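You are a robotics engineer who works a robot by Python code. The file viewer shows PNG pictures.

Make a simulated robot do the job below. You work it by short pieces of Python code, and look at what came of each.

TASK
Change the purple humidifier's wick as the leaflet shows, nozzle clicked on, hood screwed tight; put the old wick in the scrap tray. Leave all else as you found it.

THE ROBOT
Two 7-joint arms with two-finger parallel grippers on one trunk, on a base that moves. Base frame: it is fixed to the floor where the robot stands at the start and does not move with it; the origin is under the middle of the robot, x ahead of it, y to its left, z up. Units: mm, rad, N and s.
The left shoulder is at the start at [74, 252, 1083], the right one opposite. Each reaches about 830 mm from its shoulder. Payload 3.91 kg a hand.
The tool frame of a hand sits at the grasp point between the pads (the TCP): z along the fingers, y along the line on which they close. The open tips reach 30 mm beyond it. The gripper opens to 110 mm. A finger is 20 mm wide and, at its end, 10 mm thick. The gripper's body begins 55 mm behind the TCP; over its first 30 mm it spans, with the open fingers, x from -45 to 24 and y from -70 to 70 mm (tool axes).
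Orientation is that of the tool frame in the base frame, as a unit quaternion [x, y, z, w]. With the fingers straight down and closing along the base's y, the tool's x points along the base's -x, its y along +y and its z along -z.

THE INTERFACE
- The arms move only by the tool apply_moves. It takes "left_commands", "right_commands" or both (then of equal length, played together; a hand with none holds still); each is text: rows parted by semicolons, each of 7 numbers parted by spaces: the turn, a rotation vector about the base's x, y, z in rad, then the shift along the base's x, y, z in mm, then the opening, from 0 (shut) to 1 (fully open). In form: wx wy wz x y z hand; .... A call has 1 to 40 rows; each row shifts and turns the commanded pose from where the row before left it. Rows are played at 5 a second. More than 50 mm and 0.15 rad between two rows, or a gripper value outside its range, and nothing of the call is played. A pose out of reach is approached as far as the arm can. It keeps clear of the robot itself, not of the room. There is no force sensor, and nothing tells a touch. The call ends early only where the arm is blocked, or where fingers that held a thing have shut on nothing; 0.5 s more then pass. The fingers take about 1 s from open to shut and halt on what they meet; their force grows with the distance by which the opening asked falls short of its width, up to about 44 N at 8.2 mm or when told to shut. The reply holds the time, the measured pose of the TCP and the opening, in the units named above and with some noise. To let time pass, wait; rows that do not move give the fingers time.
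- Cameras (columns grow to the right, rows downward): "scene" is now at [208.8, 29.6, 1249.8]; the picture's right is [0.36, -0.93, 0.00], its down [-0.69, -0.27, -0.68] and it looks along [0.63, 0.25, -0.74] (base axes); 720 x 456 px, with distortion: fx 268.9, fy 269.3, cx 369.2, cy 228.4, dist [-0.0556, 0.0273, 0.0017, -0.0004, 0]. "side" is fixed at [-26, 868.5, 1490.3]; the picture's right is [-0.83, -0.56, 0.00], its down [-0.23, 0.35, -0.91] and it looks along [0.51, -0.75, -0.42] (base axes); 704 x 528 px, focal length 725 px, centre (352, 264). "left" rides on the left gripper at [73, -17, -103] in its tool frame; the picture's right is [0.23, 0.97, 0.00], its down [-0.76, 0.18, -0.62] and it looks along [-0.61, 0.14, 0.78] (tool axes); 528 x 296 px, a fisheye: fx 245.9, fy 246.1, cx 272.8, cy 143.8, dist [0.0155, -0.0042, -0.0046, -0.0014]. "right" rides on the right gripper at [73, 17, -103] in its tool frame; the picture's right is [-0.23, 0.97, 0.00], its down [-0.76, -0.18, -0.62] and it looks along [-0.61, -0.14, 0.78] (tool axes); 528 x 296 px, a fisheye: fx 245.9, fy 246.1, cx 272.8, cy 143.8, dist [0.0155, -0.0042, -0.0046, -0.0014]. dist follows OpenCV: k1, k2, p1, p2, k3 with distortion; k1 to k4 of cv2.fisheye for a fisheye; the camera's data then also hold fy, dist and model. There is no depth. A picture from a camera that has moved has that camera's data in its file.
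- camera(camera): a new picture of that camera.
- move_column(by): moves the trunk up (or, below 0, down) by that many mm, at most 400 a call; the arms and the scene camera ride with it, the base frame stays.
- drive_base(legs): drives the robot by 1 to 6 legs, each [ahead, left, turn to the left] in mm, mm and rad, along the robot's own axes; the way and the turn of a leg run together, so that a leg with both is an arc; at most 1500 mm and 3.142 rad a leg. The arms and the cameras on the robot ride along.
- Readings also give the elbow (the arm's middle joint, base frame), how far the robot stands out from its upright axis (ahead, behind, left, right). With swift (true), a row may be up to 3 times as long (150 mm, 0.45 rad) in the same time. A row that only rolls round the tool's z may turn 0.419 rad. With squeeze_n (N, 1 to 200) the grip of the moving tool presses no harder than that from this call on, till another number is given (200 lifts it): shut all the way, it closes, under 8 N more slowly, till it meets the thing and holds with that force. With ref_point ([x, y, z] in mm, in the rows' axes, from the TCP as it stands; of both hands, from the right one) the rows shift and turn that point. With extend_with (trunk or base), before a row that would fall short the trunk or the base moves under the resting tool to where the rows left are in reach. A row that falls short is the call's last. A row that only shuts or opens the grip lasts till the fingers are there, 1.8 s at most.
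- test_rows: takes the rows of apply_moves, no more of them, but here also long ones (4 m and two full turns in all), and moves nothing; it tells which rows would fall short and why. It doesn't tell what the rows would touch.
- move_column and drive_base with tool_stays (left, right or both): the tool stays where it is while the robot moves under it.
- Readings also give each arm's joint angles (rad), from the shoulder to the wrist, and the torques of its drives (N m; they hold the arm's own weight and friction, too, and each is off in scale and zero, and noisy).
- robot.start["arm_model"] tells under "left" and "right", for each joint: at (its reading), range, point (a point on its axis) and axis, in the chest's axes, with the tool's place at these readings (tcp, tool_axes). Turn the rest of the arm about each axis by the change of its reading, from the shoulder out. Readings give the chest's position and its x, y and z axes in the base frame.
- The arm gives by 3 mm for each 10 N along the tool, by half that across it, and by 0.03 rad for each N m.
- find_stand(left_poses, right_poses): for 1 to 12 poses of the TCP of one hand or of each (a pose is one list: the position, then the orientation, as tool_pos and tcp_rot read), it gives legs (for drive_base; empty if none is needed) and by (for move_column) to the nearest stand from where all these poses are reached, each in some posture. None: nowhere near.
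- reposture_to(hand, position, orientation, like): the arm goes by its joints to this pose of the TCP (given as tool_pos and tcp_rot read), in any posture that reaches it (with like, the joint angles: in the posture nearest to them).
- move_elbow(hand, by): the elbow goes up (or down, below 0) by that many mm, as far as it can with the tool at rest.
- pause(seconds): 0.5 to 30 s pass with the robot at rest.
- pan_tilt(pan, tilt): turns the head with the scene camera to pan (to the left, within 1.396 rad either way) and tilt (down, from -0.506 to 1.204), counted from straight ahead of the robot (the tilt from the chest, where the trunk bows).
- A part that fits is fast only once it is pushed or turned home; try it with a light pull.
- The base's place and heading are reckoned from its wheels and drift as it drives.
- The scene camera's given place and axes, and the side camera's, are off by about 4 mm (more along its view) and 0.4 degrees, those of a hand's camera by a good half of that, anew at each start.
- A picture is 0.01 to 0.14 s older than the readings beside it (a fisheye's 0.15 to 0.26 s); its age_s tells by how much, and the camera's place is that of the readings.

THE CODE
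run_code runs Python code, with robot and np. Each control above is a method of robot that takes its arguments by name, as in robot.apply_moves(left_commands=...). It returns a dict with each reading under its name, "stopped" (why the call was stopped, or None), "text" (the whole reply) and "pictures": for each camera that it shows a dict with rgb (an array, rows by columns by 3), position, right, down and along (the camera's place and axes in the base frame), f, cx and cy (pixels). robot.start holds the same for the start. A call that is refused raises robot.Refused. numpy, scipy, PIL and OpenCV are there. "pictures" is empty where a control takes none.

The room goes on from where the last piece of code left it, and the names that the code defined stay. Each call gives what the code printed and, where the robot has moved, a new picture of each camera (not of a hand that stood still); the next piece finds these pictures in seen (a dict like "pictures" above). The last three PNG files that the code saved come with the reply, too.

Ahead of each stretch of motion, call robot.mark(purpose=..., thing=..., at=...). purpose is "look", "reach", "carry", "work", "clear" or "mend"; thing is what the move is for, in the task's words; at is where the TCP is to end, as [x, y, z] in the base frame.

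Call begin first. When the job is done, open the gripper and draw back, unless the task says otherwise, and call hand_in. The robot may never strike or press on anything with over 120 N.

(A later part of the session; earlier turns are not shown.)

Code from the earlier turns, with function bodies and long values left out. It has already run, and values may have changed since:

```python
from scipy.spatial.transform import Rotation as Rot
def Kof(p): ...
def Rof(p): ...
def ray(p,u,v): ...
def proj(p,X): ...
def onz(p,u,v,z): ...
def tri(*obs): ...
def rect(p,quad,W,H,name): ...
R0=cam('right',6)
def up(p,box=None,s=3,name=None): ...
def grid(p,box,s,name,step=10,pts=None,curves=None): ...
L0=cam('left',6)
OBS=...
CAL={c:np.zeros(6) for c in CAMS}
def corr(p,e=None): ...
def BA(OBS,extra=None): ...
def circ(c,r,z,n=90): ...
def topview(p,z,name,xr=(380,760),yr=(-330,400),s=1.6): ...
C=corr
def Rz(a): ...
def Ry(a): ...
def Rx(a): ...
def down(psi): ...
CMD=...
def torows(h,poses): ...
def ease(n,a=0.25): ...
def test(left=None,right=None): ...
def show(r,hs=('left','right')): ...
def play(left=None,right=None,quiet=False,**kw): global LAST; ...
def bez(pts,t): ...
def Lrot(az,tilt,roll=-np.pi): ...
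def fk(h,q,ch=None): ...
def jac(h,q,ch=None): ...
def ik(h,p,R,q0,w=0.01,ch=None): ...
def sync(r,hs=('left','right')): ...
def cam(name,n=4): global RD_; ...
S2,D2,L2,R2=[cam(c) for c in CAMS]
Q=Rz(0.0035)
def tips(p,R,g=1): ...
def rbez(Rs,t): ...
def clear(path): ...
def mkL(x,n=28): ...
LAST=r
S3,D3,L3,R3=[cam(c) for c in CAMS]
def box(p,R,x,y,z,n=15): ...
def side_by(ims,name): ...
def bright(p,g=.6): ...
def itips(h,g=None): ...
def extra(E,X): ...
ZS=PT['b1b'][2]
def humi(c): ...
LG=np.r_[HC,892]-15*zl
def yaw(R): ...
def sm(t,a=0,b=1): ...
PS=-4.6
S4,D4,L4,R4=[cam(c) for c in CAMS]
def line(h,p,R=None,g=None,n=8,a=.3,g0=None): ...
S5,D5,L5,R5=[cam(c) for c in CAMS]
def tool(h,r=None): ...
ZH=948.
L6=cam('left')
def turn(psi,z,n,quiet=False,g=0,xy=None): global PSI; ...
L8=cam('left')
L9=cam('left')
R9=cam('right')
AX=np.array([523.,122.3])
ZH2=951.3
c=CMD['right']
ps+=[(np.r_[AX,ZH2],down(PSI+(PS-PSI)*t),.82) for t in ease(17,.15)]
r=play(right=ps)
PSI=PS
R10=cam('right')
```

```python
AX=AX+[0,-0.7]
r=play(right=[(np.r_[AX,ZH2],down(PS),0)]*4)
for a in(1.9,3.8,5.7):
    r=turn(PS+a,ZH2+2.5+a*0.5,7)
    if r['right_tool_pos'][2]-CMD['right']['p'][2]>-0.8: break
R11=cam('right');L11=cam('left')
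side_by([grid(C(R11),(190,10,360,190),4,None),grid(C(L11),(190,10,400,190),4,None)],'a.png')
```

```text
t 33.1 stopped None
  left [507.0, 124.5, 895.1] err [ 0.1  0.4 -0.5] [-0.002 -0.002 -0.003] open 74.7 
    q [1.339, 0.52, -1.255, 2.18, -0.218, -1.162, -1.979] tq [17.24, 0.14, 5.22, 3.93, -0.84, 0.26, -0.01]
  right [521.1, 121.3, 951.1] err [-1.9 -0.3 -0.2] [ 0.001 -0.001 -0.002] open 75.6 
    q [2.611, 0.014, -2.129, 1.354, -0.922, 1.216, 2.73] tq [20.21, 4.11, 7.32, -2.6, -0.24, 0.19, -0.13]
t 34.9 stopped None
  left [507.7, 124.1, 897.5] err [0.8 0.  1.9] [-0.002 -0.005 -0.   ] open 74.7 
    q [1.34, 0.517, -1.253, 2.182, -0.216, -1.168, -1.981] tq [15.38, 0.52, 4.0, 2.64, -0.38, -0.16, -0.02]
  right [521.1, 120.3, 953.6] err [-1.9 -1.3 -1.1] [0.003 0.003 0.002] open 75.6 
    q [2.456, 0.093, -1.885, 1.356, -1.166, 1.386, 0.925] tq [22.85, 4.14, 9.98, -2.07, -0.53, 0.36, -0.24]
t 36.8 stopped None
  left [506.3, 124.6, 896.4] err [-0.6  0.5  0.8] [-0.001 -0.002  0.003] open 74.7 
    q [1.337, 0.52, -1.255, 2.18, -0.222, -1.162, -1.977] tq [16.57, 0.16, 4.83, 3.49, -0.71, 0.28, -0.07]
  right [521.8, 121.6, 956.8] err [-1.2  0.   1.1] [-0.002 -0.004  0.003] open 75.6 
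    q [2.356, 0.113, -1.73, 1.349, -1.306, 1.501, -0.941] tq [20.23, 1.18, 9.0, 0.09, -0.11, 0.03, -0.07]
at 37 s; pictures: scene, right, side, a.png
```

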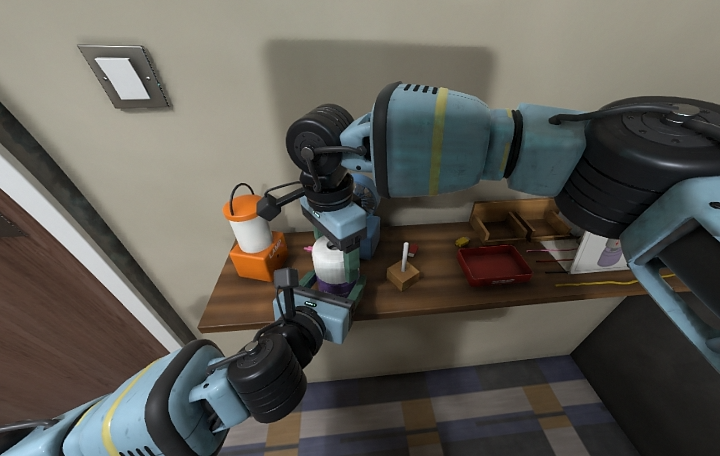

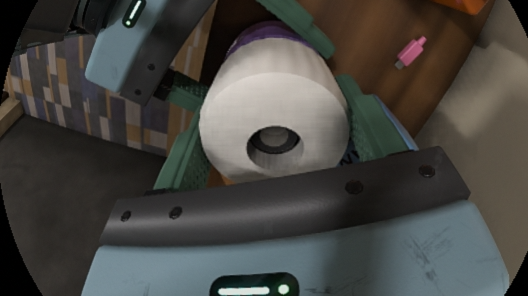

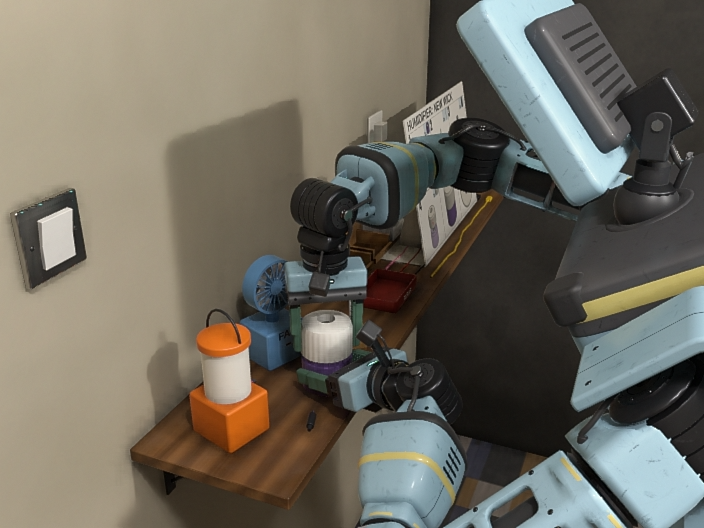

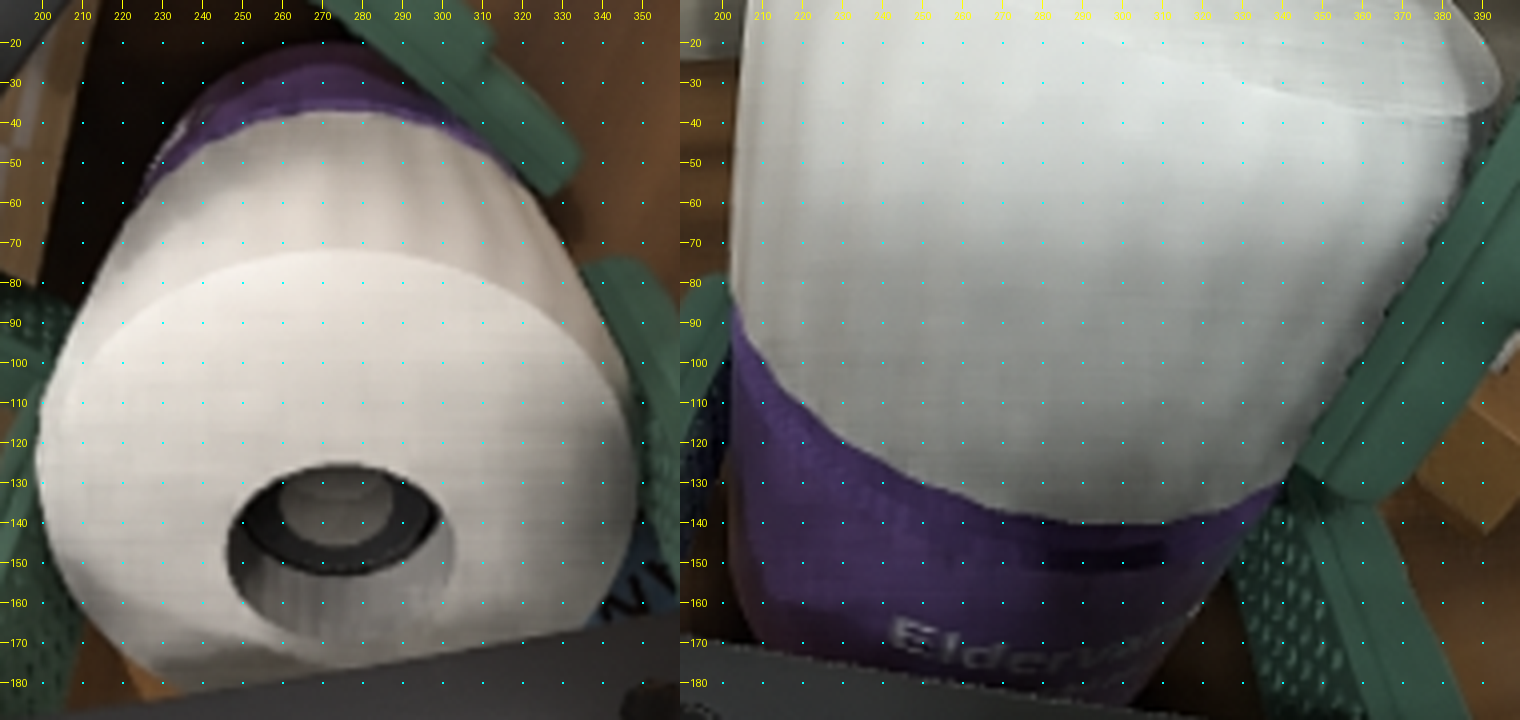

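```python
HOOD=dict(cmd=dict(CMD['right']),read=tool('right'),psi=PSI)
robot.mark(purpose='carry',thing='hood',at=[540,-76,900])
r=play(right=line('right',np.r_[AX,1016],n=8))
topview(C(S2),ZS,'a.png',xr=(460,740),yr=(-260,60),s=4)
topview(C(R0),ZS,'b.png',xr=(460,740),yr=(-260,60),s=4)
```

```text
t 38.7 stopped None
  left [506.5, 124.5, 896.4] err [-0.4  0.4  0.8] [-0.002 -0.002 -0.   ] open 74.7 
    q [1.337, 0.52, -1.255, 2.182, -0.22, -1.164, -1.979] tq [17.53, -0.44, 5.13, 3.95, -0.82, 0.36, -0.07]
  right [521.2, 121.3, 1015.5] err [-1.8 -0.3 -0.5] [-0.001 -0.002  0.001] open 75.6 
    q [2.435, 0.101, -1.667, 1.292, -1.246, 1.602, -0.963] tq [20.69, 2.17, 9.32, -0.36, -0.14, 0.03, -0.15]
at 39 s; pictures: scene, right, side, a.png, b.png
```

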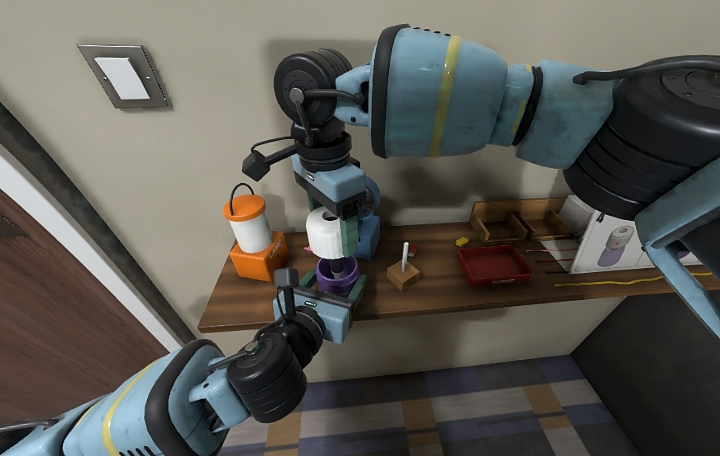

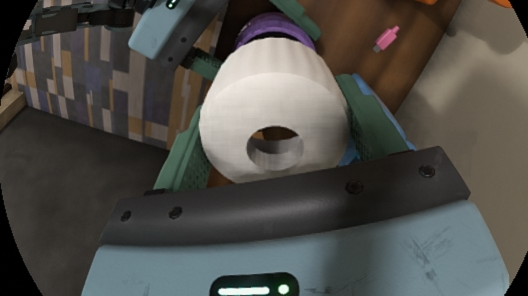

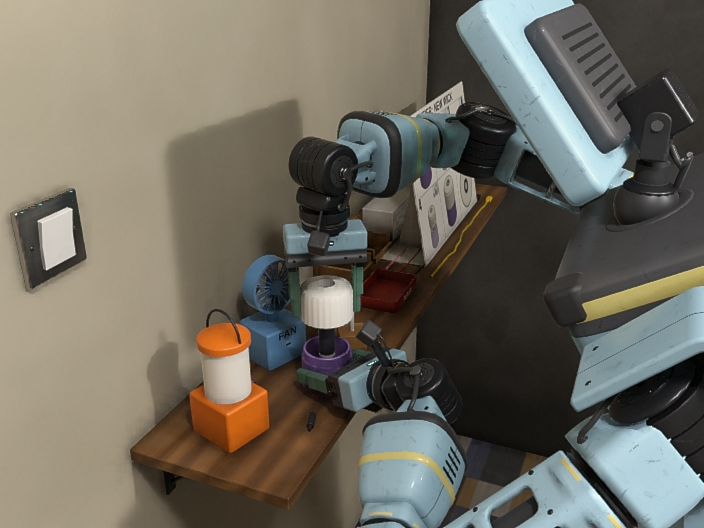

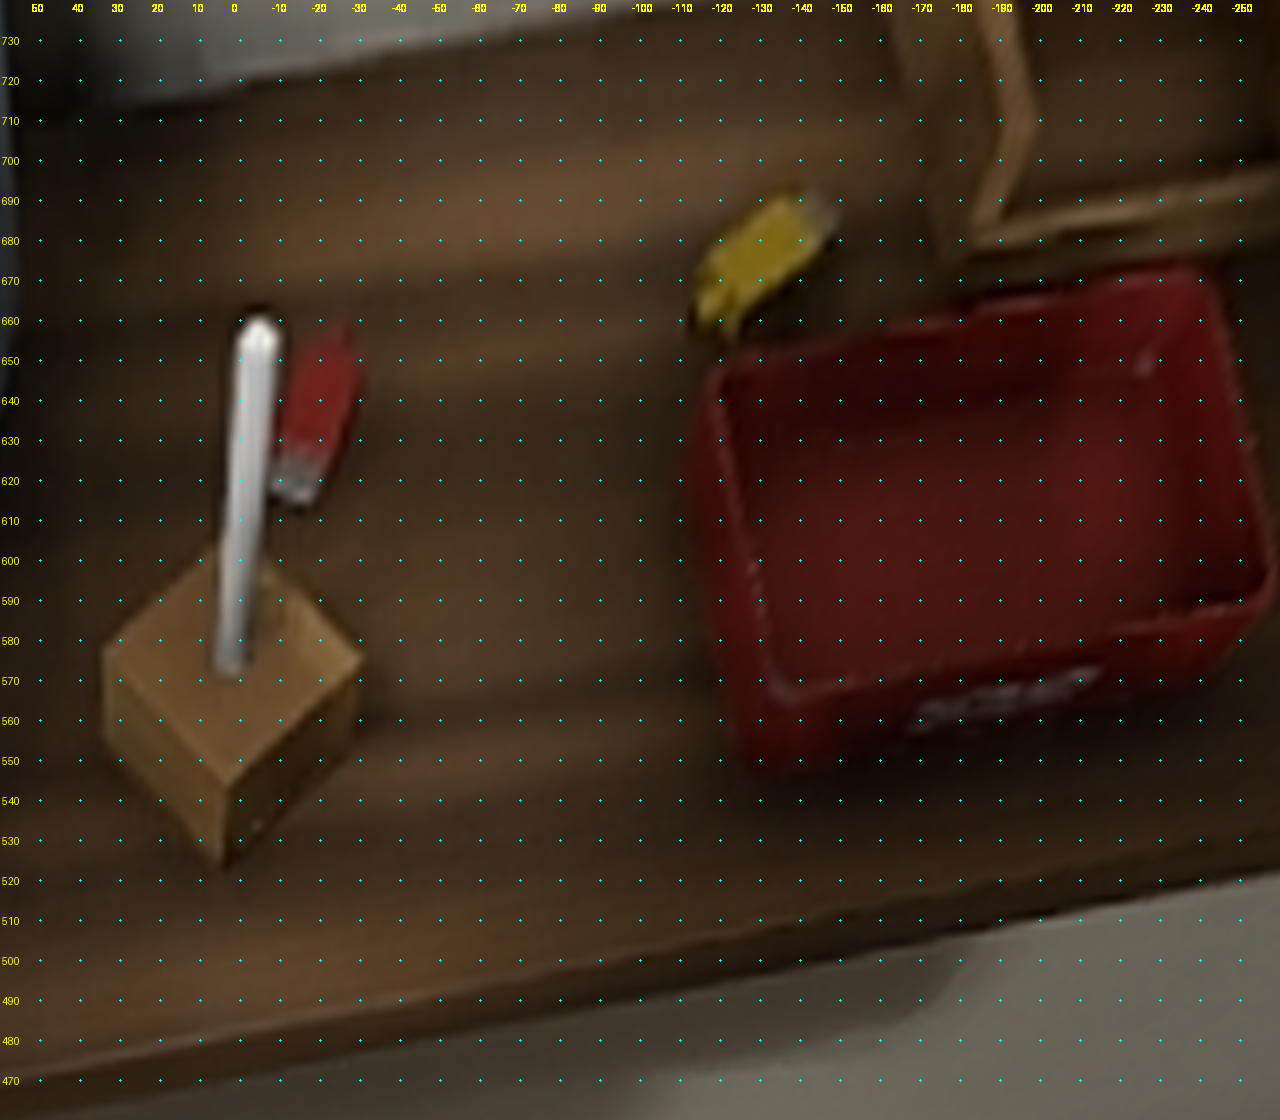

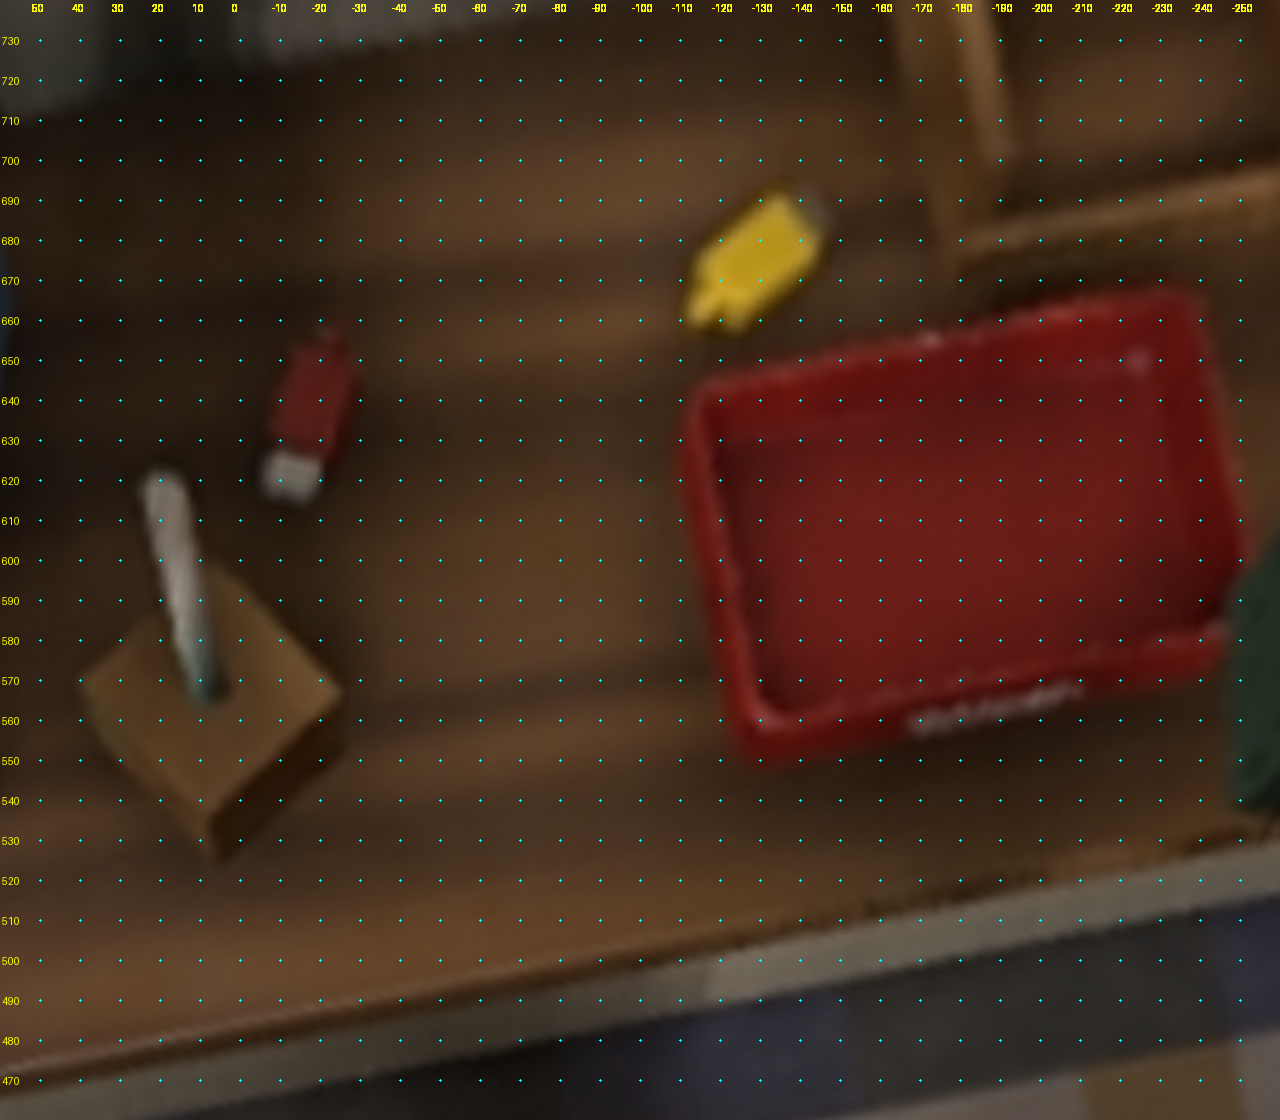

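```python
def path(h,pts,R=None,g=None,blend=30,v=26,acc=6,rspan=(0,1),gspan=(0,1),vend=2,psi=None):
    c=CMD[h];P=[c['p']]+[np.array(p,float) for p in pts];D=[P[0]]
    bl=blend if hasattr(blend,'__len__') else [blend]*len(P)
    for i in range(1,len(P)-1):
        a,b=P[i-1]-P[i],P[i+1]-P[i];la,lb=np.linalg.norm(a),np.linalg.norm(b)
        ra=min(bl[i-1],la if i==1 else la/2);rb=min(bl[i-1],lb if i==len(P)-2 else lb/2)
        D+=[bez([P[i]+a/la*ra,P[i],P[i]+b/lb*rb],t) for t in np.linspace(0,1,15)]
    D=np.array(D+[P[-1]]);S=np.r_[0,np.cumsum(np.linalg.norm(np.diff(D,axis=0),axis=1))];L=S[-1]
    g=c['g'] if g is None else g
    ang=abs(psi[1]-psi[0]) if psi else (0 if R is None else (R*c['R'].inv()).magnitude())
    s=np.linspace(0,L,600)
    def ramp(t,a,b):
        u=np.clip((t-a)/(b-a),0,1);return .5*u+.5*u*u*(3-2*u)
    fr=ramp(s/L,*rspan);dr=np.gradient(fr*ang,s)
    vv=np.minimum(np.minimum(v,0.135/np.maximum(dr,1e-9)),np.minimum(np.sqrt(9+2*acc*s),np.sqrt(vend**2+2*acc*.6*(L-s))))
    T=np.r_[0,np.cumsum(np.diff(s)/((vv[1:]+vv[:-1])/2))];n=int(np.ceil(T[-1]));out=[]
    for t in np.arange(1,n+1)/n*T[-1]:
        u=np.interp(t,T,s);f=ramp(u/L,*rspan)
        Rr=down(psi[0]+(psi[1]-psi[0])*f) if psi else (c['R'] if R is None else rbez([c['R'],R],f))
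        out.append((np.array([np.interp(u,S,D[:,k]) for k in range(3)]),Rr,c['g']+(g-c['g'])*ramp(u/L,*gspan)))
    return out
HP=np.array([536.,-76.5])
ps=path('right',[np.r_[HP,1016],np.r_[HP,903]],psi=(PSI,-1.37),blend=40,rspan=(0,.7));print(len(ps),test(right=ps))
r=play(right=ps);PSI=-1.37
L12=cam('left');S12=cam('scene');D12=cam('side')
grid(C(L12),(190,0,380,190),5,'a.png');grid(C(D12),(285,270,405,390),7,'b.png');grid(C(S12),(300,220,500,320),6,'c.png')
```

```text
17 every row is in reach
t 42.4 stopped None
  left [506.5, 124.4, 896.4] err [-0.4  0.3  0.8] [-0.002 -0.002 -0.   ] open 74.7 
    q [1.337, 0.52, -1.255, 2.182, -0.22, -1.164, -1.979] tq [17.79, -0.15, 5.18, 4.06, -0.82, 0.39, -0.07]
  right [534.0, -77.4, 902.7] err [-2.  -0.9 -0.3] [-0.002  0.001  0.005] open 75.6 
    q [2.34, 0.681, -1.845, 1.82, -1.426, 1.403, -0.473] tq [18.58, -0.88, 9.91, 0.12, -0.31, -0.04, -0.17]
at 42 s; pictures: scene, right, side, a.png, b.png, c.png
```

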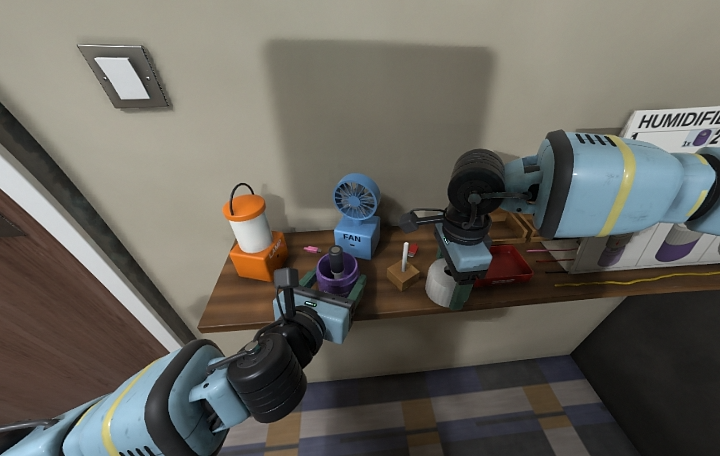

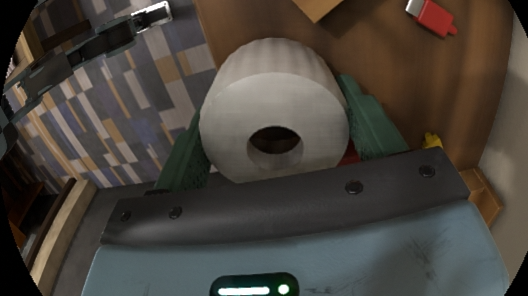

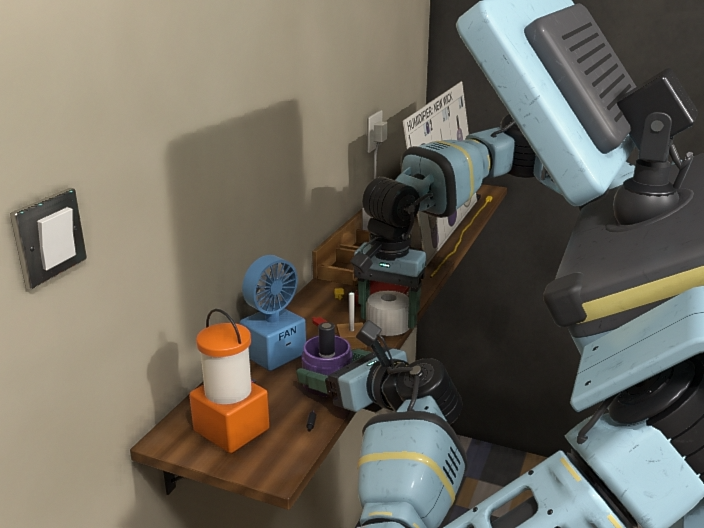

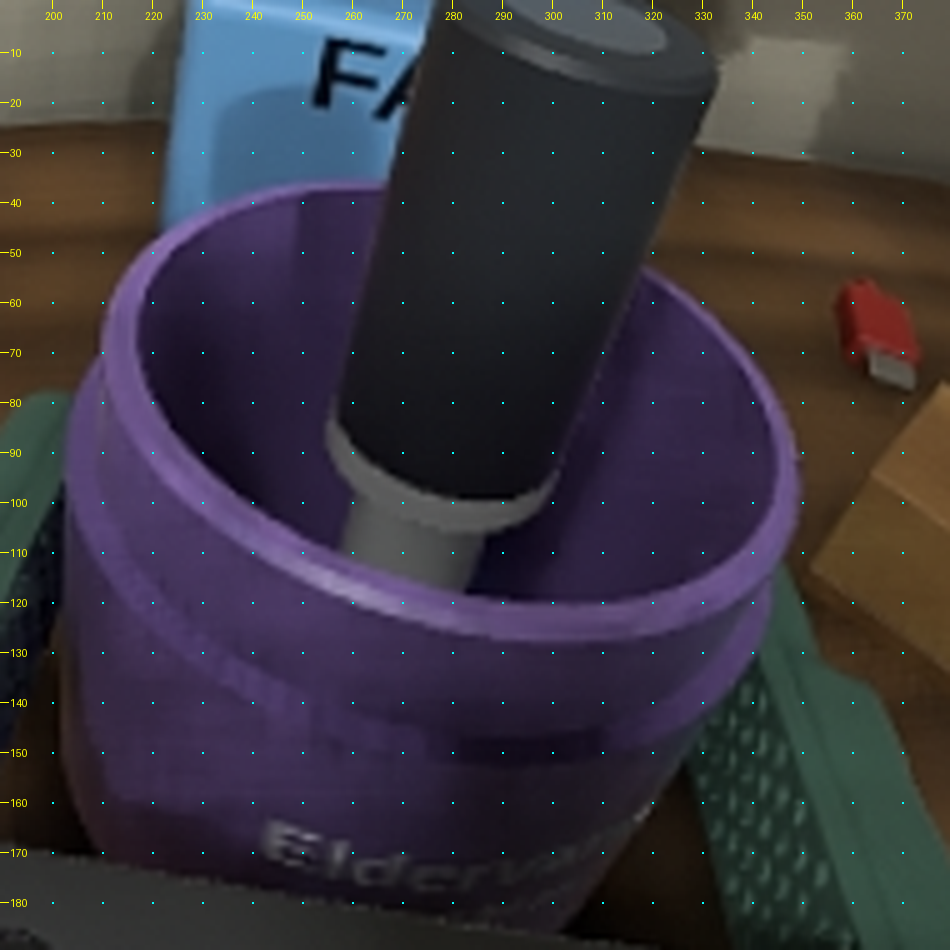

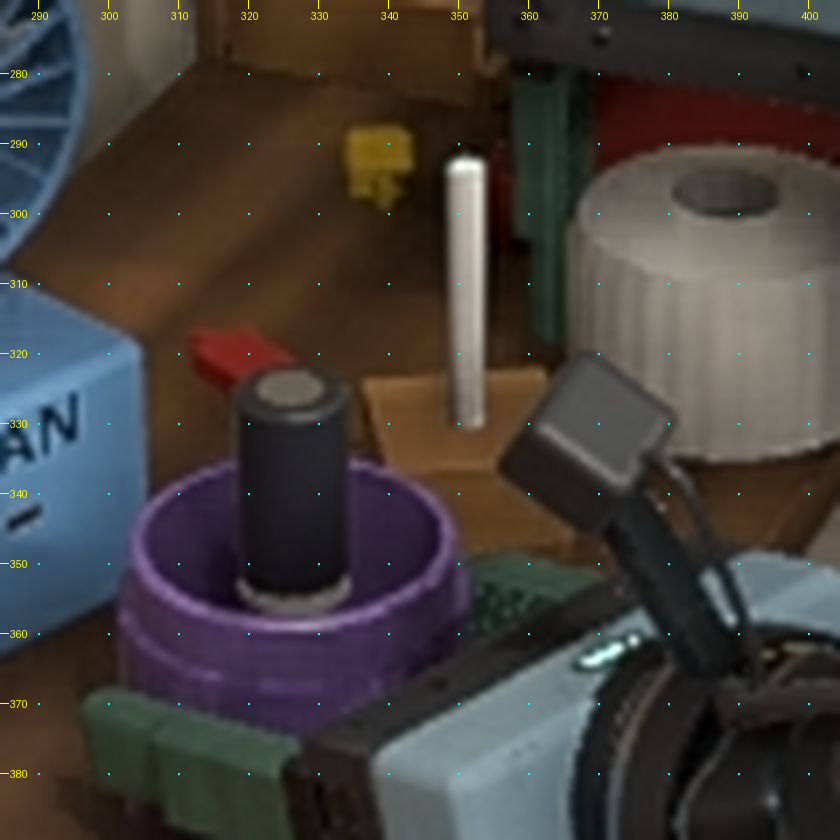

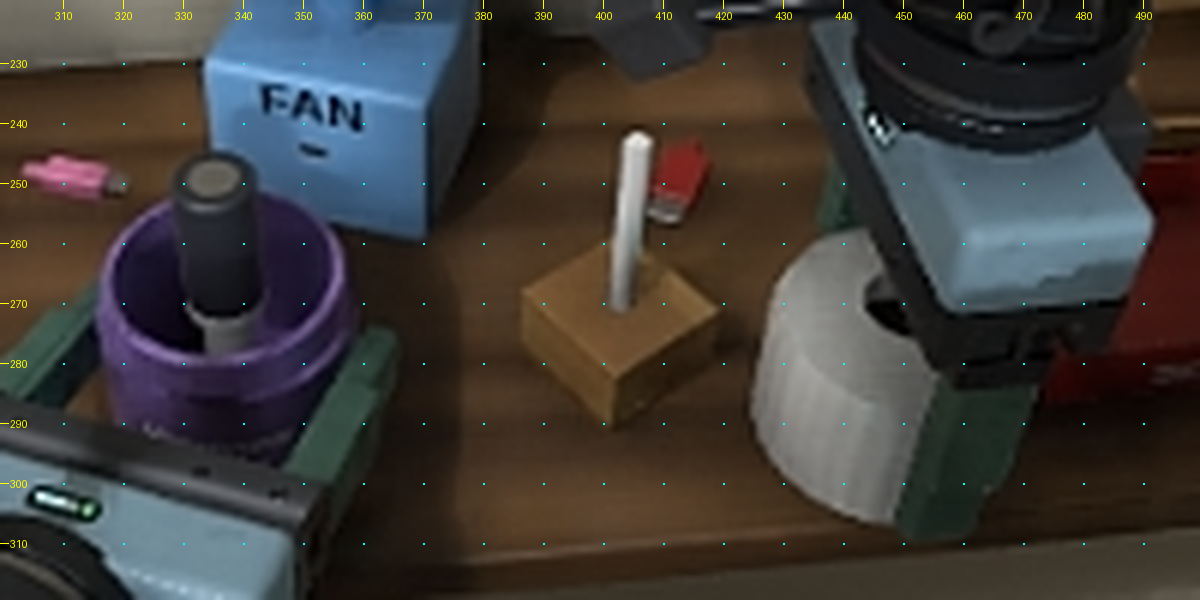

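```python
r=play(right=line('right',np.r_[HP,899.5],n=3),left=line('left',LG+[0,0,-1.5],n=3))
HPread=tool('right'); RH=cam('right')
c=CMD['right']
r=play(right=[(c['p'],c['R'],.84)])
RH2=cam('right')
robot.mark(purpose='reach',thing='nozzle',at=[522,121,970])
NX=np.array([523.2,121.6])
ps=path('right',[np.r_[HP,1012],np.r_[NX,1018],np.r_[NX,1000]],psi=(PSI,-np.pi/2),g=.42,gspan=(.3,.8),blend=[35,30]);print(len(ps))
r=play(right=ps);PSI=-np.pi/2
R13=cam('right');L13=cam('left')
side_by([grid(C(p),(190,10,360,190),4,None) for p in(RH,RH2)],'a.png')
grid(C(R13),(200,30,350,160),6,'b.png',pts=[tool('right')[0]+tool('right')[1].apply([0,0,z]) for z in(30,36,40,60,80)])
```

```text
t 43.3 stopped None
  left [506.6, 124.4, 896.4] err [-0.3  0.3  2.3] [-0.002 -0.006 -0.   ] open 74.7 
    q [1.337, 0.52, -1.255, 2.18, -0.22, -1.162, -1.977] tq [15.76, 0.13, 4.27, 3.18, -0.38, 0.21, -0.09]
  right [533.3, -76.7, 898.7] err [-2.7 -0.2 -0.8] [-0.002  0.001  0.005] open 75.6 
    q [2.335, 0.682, -1.847, 1.824, -1.433, 1.4, -0.469] tq [18.55, -0.45, 9.77, 0.64, -0.24, -0.05, -0.2]
t 43.9 stopped None
  left [506.5, 124.4, 896.4] err [-0.4  0.3  2.3] [-0.002 -0.006 -0.   ] open 74.7 
    q [1.337, 0.518, -1.255, 2.18, -0.222, -1.162, -1.977] tq [15.65, 0.03, 4.15, 3.26, -0.35, 0.19, -0.08]
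  right [533.7, -76.8, 898.6] err [-2.3 -0.3 -0.9] [-0.002  0.001  0.005] open 92.5 
    q [2.335, 0.681, -1.847, 1.822, -1.433, 1.4, -0.471] tq [18.6, -0.74, 9.94, 0.48, -0.27, 0.03, -0.11]
17
t 47.7 stopped None
  left [506.5, 124.3, 896.4] err [-0.4  0.2  2.3] [-0.002 -0.006 -0.   ] open 74.7 
    q [1.337, 0.518, -1.255, 2.182, -0.22, -1.164, -1.979] tq [15.23, 0.32, 3.99, 2.96, -0.25, 0.16, -0.08]
  right [521.9, 119.4, 1000.5] err [-1.3 -2.2  0.5] [-0.001  0.001 -0.001] open 45.3 
    q [2.454, 0.105, -1.742, 1.314, -1.206, 1.536, -0.195] tq [20.04, 2.13, 9.42, -0.56, -0.2, -0.04, -0.14]
at 48 s; pictures: scene, right, side, a.png, b.png
```

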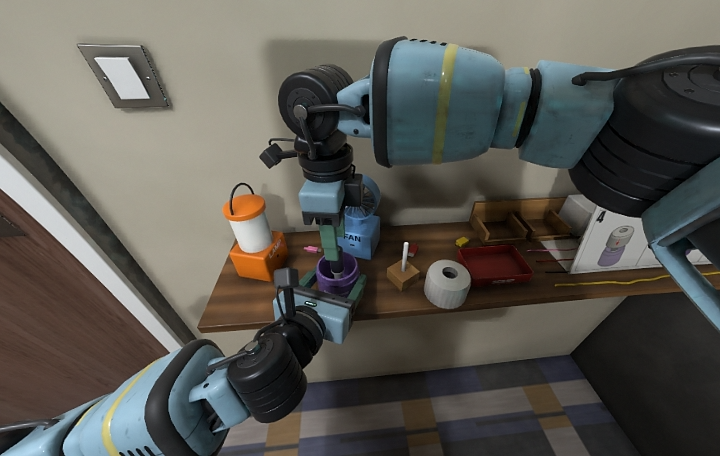

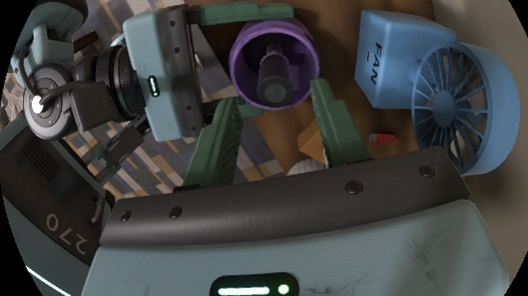

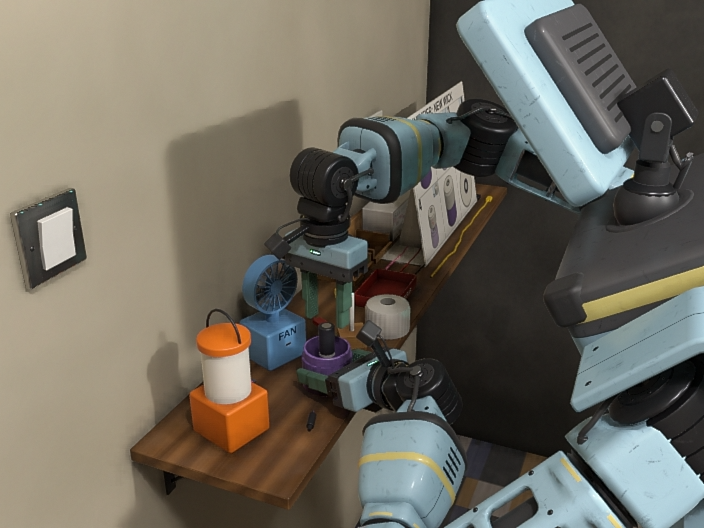

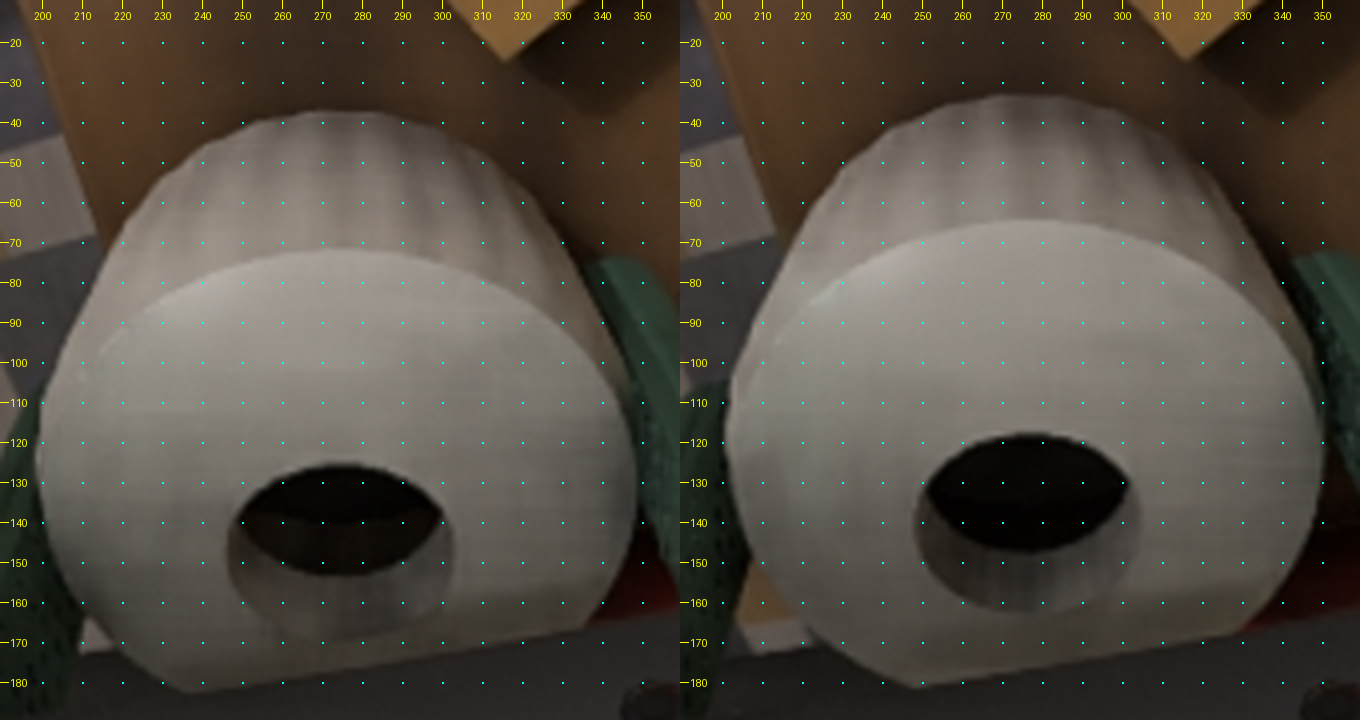

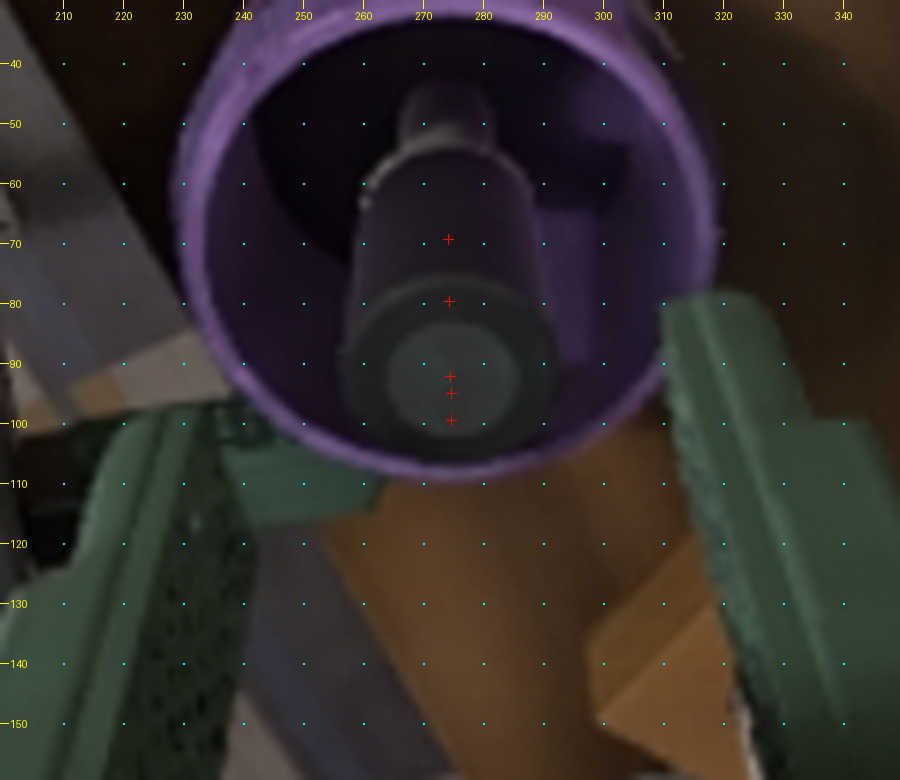

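```python
NX=NX+[0.2,0.8]
r=play(right=line('right',np.r_[NX,969],g=.32,n=6))
R14=cam('right');L14=cam('left');S14=cam('scene');D14=cam('side')
def axis_pts(zs): return [tool('right')[0]+tool('right')[1].apply([0,0,z]) for z in zs]
grid(bright(C(R14)),(200,30,350,160),6,'a.png',pts=np.r_[axis_pts([0,8,30,54]),itips('right')])
grid(bright(C(L14)),(190,0,380,150),6,'b.png',pts=np.r_[axis_pts([0,8,30,54]),itips('right')])
side_by([grid(bright(C(S14)),(310,220,365,300),8,None,pts=np.r_[axis_pts([0,8,30,54]),itips('right')]),grid(bright(C(D14)),(295,290,360,370),8,None,pts=np.r_[axis_pts([0,8,30,54]),itips('right')])],'c.png')
```

```text
t 49.2 stopped None
  left [506.5, 124.4, 896.4] err [-0.4  0.3  2.3] [-0.002 -0.006 -0.   ] open 74.7 
    q [1.337, 0.518, -1.255, 2.182, -0.22, -1.164, -1.979] tq [15.14, 0.4, 4.01, 3.15, -0.28, 0.13, -0.06]
  right [520.8, 122.1, 969.5] err [-2.6 -0.3  0.5] [-0.004  0.001 -0.003] open 35.3 
    q [2.409, 0.101, -1.766, 1.33, -1.243, 1.492, -0.183] tq [20.3, 1.63, 9.37, -0.45, -0.26, -0.03, -0.16]
at 49 s; pictures: scene, right, side, a.png, b.png, c.png
```

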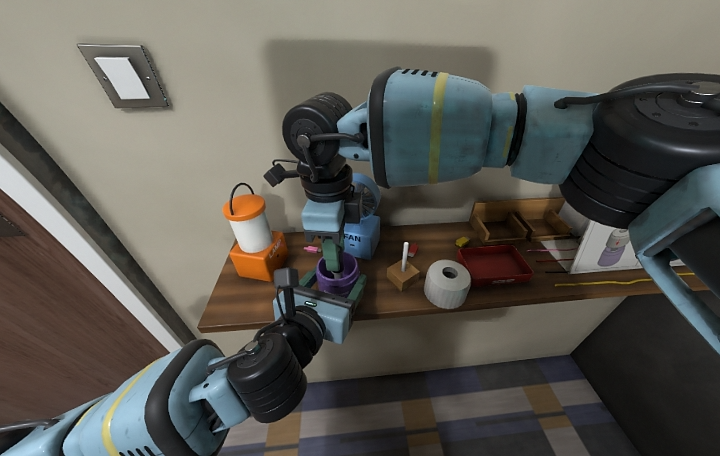

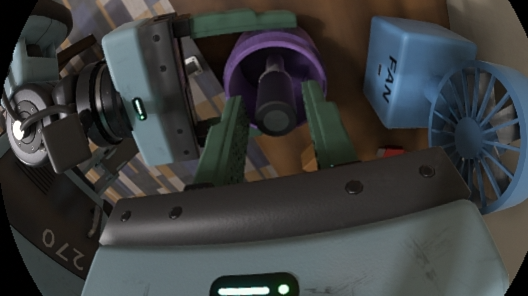

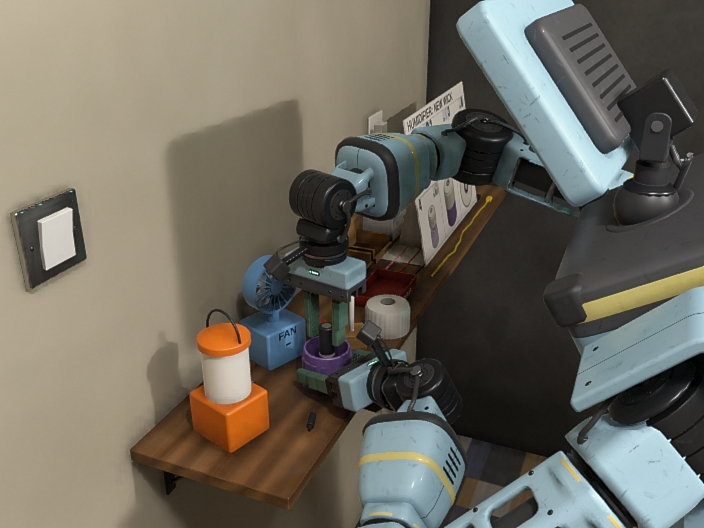

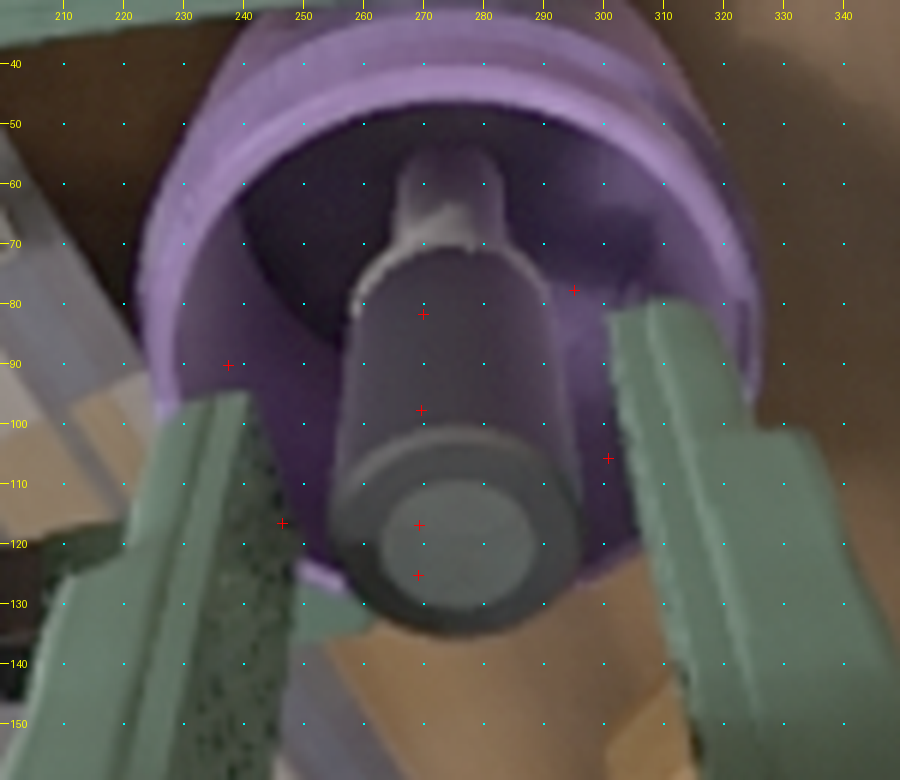

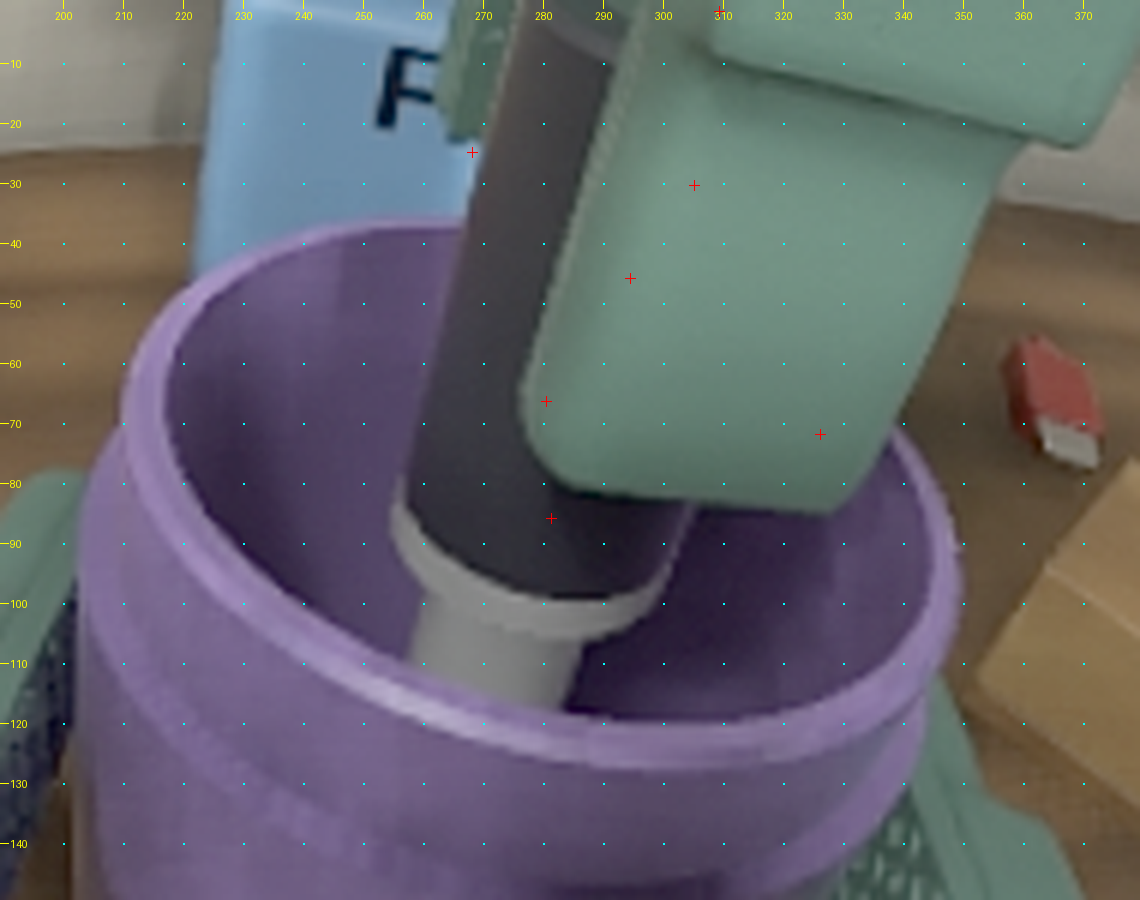

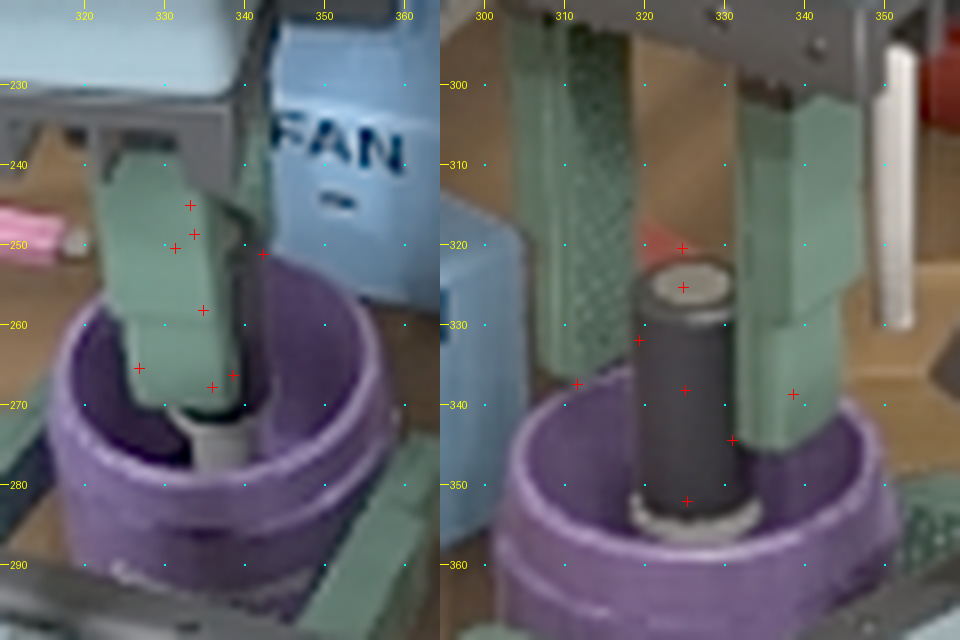

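```python
def toolfromcam(p):
    s=1 if p['cam']=='right' else -1
    Rc=np.array([[-0.2283*s,0.9736,0],[-0.7614,-0.1785*s,-0.6232],[-0.6067,-0.1423*s,0.7821]]).T
    R=Rot.from_matrix(Rof(p)@Rc.T); return np.array(p['position'])-R.apply([73,17*s,-103]),R
for n,p,rd in[('R0',R0,Q.apply([427,-57.2,1144.7])),('R2',R2,[432,26.3,1144.7]),('R3',R3,[431.9,26.3,1144.8]),('R4',R4,[518.9,121.9,1010.1]),('R5',R5,[522.8,125,948.5]),('R9',R9,[522,122.1,954.4]),('R10',R10,[521.1,121.6,951.1]),('R11',R11,[521.8,121.6,956.8]),('RH',RH,[533.3,-76.7,898.7]),('RH2',RH2,[533.7,-76.8,898.6]),('R13',R13,[521.9,119.4,1000.5]),('R14',R14,[520.8,122.1,969.5]),('L0',L0,Q.apply([371.3,219.9,1148.8])),('L3',L3,[363.8,154.9,913.7]),('L4',L4,[507.4,124.8,895.8]),('L12',L12,[506.5,124.4,896.4]),('L14',L14,[506.5,124.4,896.4])]:
    t,R=toolfromcam(p);print(n,t.round(1),(t-rd).round(1),R.inv().apply(t-rd).round(1),R.apply([0,0,1]).round(4))
r=robot.camera(camera='right');print(r['text'],r['taken'],r['pictures']['right']['position'],seen['right']['position'])
```

```text
R0 [ 427.5  -57.5 1144.8] [ 0.3 -1.7  0.1] [-0.3 -1.7 -0.1] [ 0.      0.0005 -1.    ]
R2 [ 430.8   26.4 1144.4] [-1.2  0.1 -0.3] [1.2 0.3 0.3] [-0.0005  0.0009 -1.    ]
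R3 [ 430.8   26.4 1144.5] [-1.1  0.1 -0.3] [1.1 0.3 0.3] [-0.0004  0.001  -1.    ]
R4 [ 520.   121.7 1009.7] [ 1.1 -0.2 -0.4] [ 0.4 -1.1  0.4] [ 0.0008 -0.0039 -1.    ]
R5 [523.8 123.5 947.4] [ 1.  -1.5 -1.1] [ 1.6 -0.8  1.1] [ 0.0003 -0.0003 -1.    ]
R9 [522.5 121.2 952.4] [ 0.5 -0.9 -2. ] [ 0.6 -0.8  2. ] [ 0.0046 -0.0009 -1.    ]
R10 [523.4 121.2 950.6] [ 2.3 -0.4 -0.5] [ 0.6 -2.2  0.5] [ 0.0028  0.0019 -1.    ]
R11 [522.2 120.5 957.4] [ 0.4 -1.1  0.6] [-1.1 -0.5 -0.6] [ 0.0036 -0.0016 -1.    ]
RH [534.4 -78.2 898.9] [ 1.1 -1.5  0.2] [-1.7  0.7 -0.2] [ 0.0024  0.0013 -1.    ]
RH2 [534.7 -78.3 898.8] [ 1.  -1.5  0.2] [-1.7  0.7 -0.2] [ 0.0022  0.0014 -1.    ]
R13 [521.4 118.7 999.7] [-0.5 -0.7 -0.8] [-0.7 -0.5  0.8] [-0.0017 -0.0029 -1.    ]
R14 [523.3 120.5 970.6] [ 2.5 -1.6  1.1] [-1.6  2.5 -1.1] [-0.0014 -0.0029 -1.    ]
L0 [ 371.1  220.5 1146.1] [ 0.6 -0.7 -2.7] [-0.6 -0.7  2.7] [ 0.0006  0.0013 -1.    ]
L3 [363.3 153.4 912.7] [-0.5 -1.5 -1. ] [-0.8  1.3  1.1] [ 0.5779 -0.7969 -0.176 ]
L4 [505.7 124.1 893.7] [-1.7 -0.7 -2.1] [-2.4  1.  -1. ] [ 0.9488 -0.2066 -0.239 ]
L12 [506.5 125.2 894.6] [-0.   0.8 -1.8] [-1.8 -0.8  0.3] [ 0.9497 -0.2024 -0.2391]
L14 [506.4 125.1 894.5] [-0.1  0.7 -1.9] [-1.9 -0.7  0.2] [ 0.95   -0.2023 -0.2378]
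taken  [ 540.4  193.8 1073.4] [ 540.4  193.8 1073.4]
at 49 s; pictures: none, as the robot has not moved
```

```python
def ctips(p,w):
    t,R=toolfromcam(p); return np.array([t+R.apply([sx*9.7,sy*w/2,29.8]) for sy in(-1,1) for sx in(1,-1)])
TL,TR=ctips(L3,110),ctips(R3,110);T14=ctips(R14,35.3);T13=ctips(R13,45.3)
KN=[(L3,TL[0],182.6,75.0),(L3,TL[1],181.5,102.5),(L3,TL[2],355.8,110.6),(L3,TL[3],344.2,134),
(R3,TR[0],187.4,108.1),(R3,TR[1],198.6,131.5),(R3,TR[2],361.7,71.2),(R3,TR[3],362.9,99),
(S3,TR[0],455.3,207.8),(S3,TR[1],449.5,197.5),(S3,TR[2],342,214.7),(S3,TL[0],297.6,311.7),(S3,TL[1],297.8,320),(S3,TL[2],328,380),
(R14,T14[0],241,94.5),(R14,T14[2],300.7,81.5)]
OBS['noz2']=[(R14,275.5,120),(R13,274.8,92.6),(R10,275.3,141.6),(D14,326,324.9),(S12,335.2,249),(R5,275.2,141.2)]
OBS['wtop'].append((D12,351.2,293))
PT=BA(OBS,extra)
print(np.round(np.array(extra(CAL,PT)).reshape(-1,2)*.6,1).tolist())
def caxis(p,zs):
    t,R=toolfromcam(p);return np.array([t+R.apply([0,0,z]) for z in zs])
pp=np.r_[caxis(R14,[0,10,30,55]),T14]
N2=PT['noz2']
cs=[circ(N2,12,N2[2]-1.5),circ(N2,12,915),circ(N2,35,921)]
grid(bright(C(R14)),(200,30,350,160),6,'a.png',pts=pp,curves=cs)
grid(bright(C(L14)),(190,0,380,150),6,'b.png',pts=pp,curves=cs)
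```

```text
scene [ 0.9273  2.1216 -7.9045 -0.0073  0.0026  0.0019]
side [ 0.3065  0.0849 -0.6752 -0.0013  0.0024 -0.0021]
left [ 2.3717  0.0239 -0.8003  0.0008 -0.0011 -0.0021]
right [-0.6599  1.0471  2.6471 -0.0007 -0.0003  0.002 ]
noz [521.8 121.9 959.6] [0.2, 0.4, 0.1, 0.7, 1.3, 0.4, 0.3, 2.2]
wtop [553.8   4.2 954.1] [0.5, 0.8, 0.1, 0.1, 0.5, 0.3]
wbase [554.3   4.1 885.8] [0.2, 0.6, 0.2, 0.5, 0.0, 0.2, 1.1, 2.0]
b1 [524.3   4.8 886.8] [0.3, 0.2, 0.5, 0.4, 0.2, 0.3, 0.7]
b1b [523.4   5.4 862.4] [0.4, 0.4, 0.4, 0.5, 0.4, 0.2, 0.4]
b2 [553.  -26.6 886.2] [0.7, 0.3, 0.1, 0.7, 0.2, 0.4, 0.6]
b3 [555.5  34.8 885.9] [0.2, 0.1, 0.3, 0.3, 0.5, 0.6]
pen [492.2 193.3 864.3] [0.3, 1.4, 0.2, 0.4, 0.8, 0.3, 0.3, 2.1]
fanc [600.9  70.5 921.2] [0.4, 0.2, 0.5, 0.2]
pink [615.6 179.7 861.9] [0.4, 1.1, 2.3, 0.2, 1.1]
lamphole [563.  252.1 891.3] [0.4, 0.6, 1.4]
noz2 [522.9 120.2 960.5] [1.7, 1.1, 0.6, 1.6, 0.8, 0.4]
[[1.0, -0.1], [0.9, -0.2], [-0.8, 0.1], [-0.3, 0.0], [-0.7, 0.1], [-0.3, 0.5], [-0.2, -0.0], [0.0, 0.4], [0.1, 0.0], [-0.7, -0.5], [0.2, -0.3], [0.5, 0.8], [0.3, 0.6], [0.1, 0.6], [0.7, -0.0], [-0.8, 0.6]]
at 49 s; pictures: a.png, b.png
```

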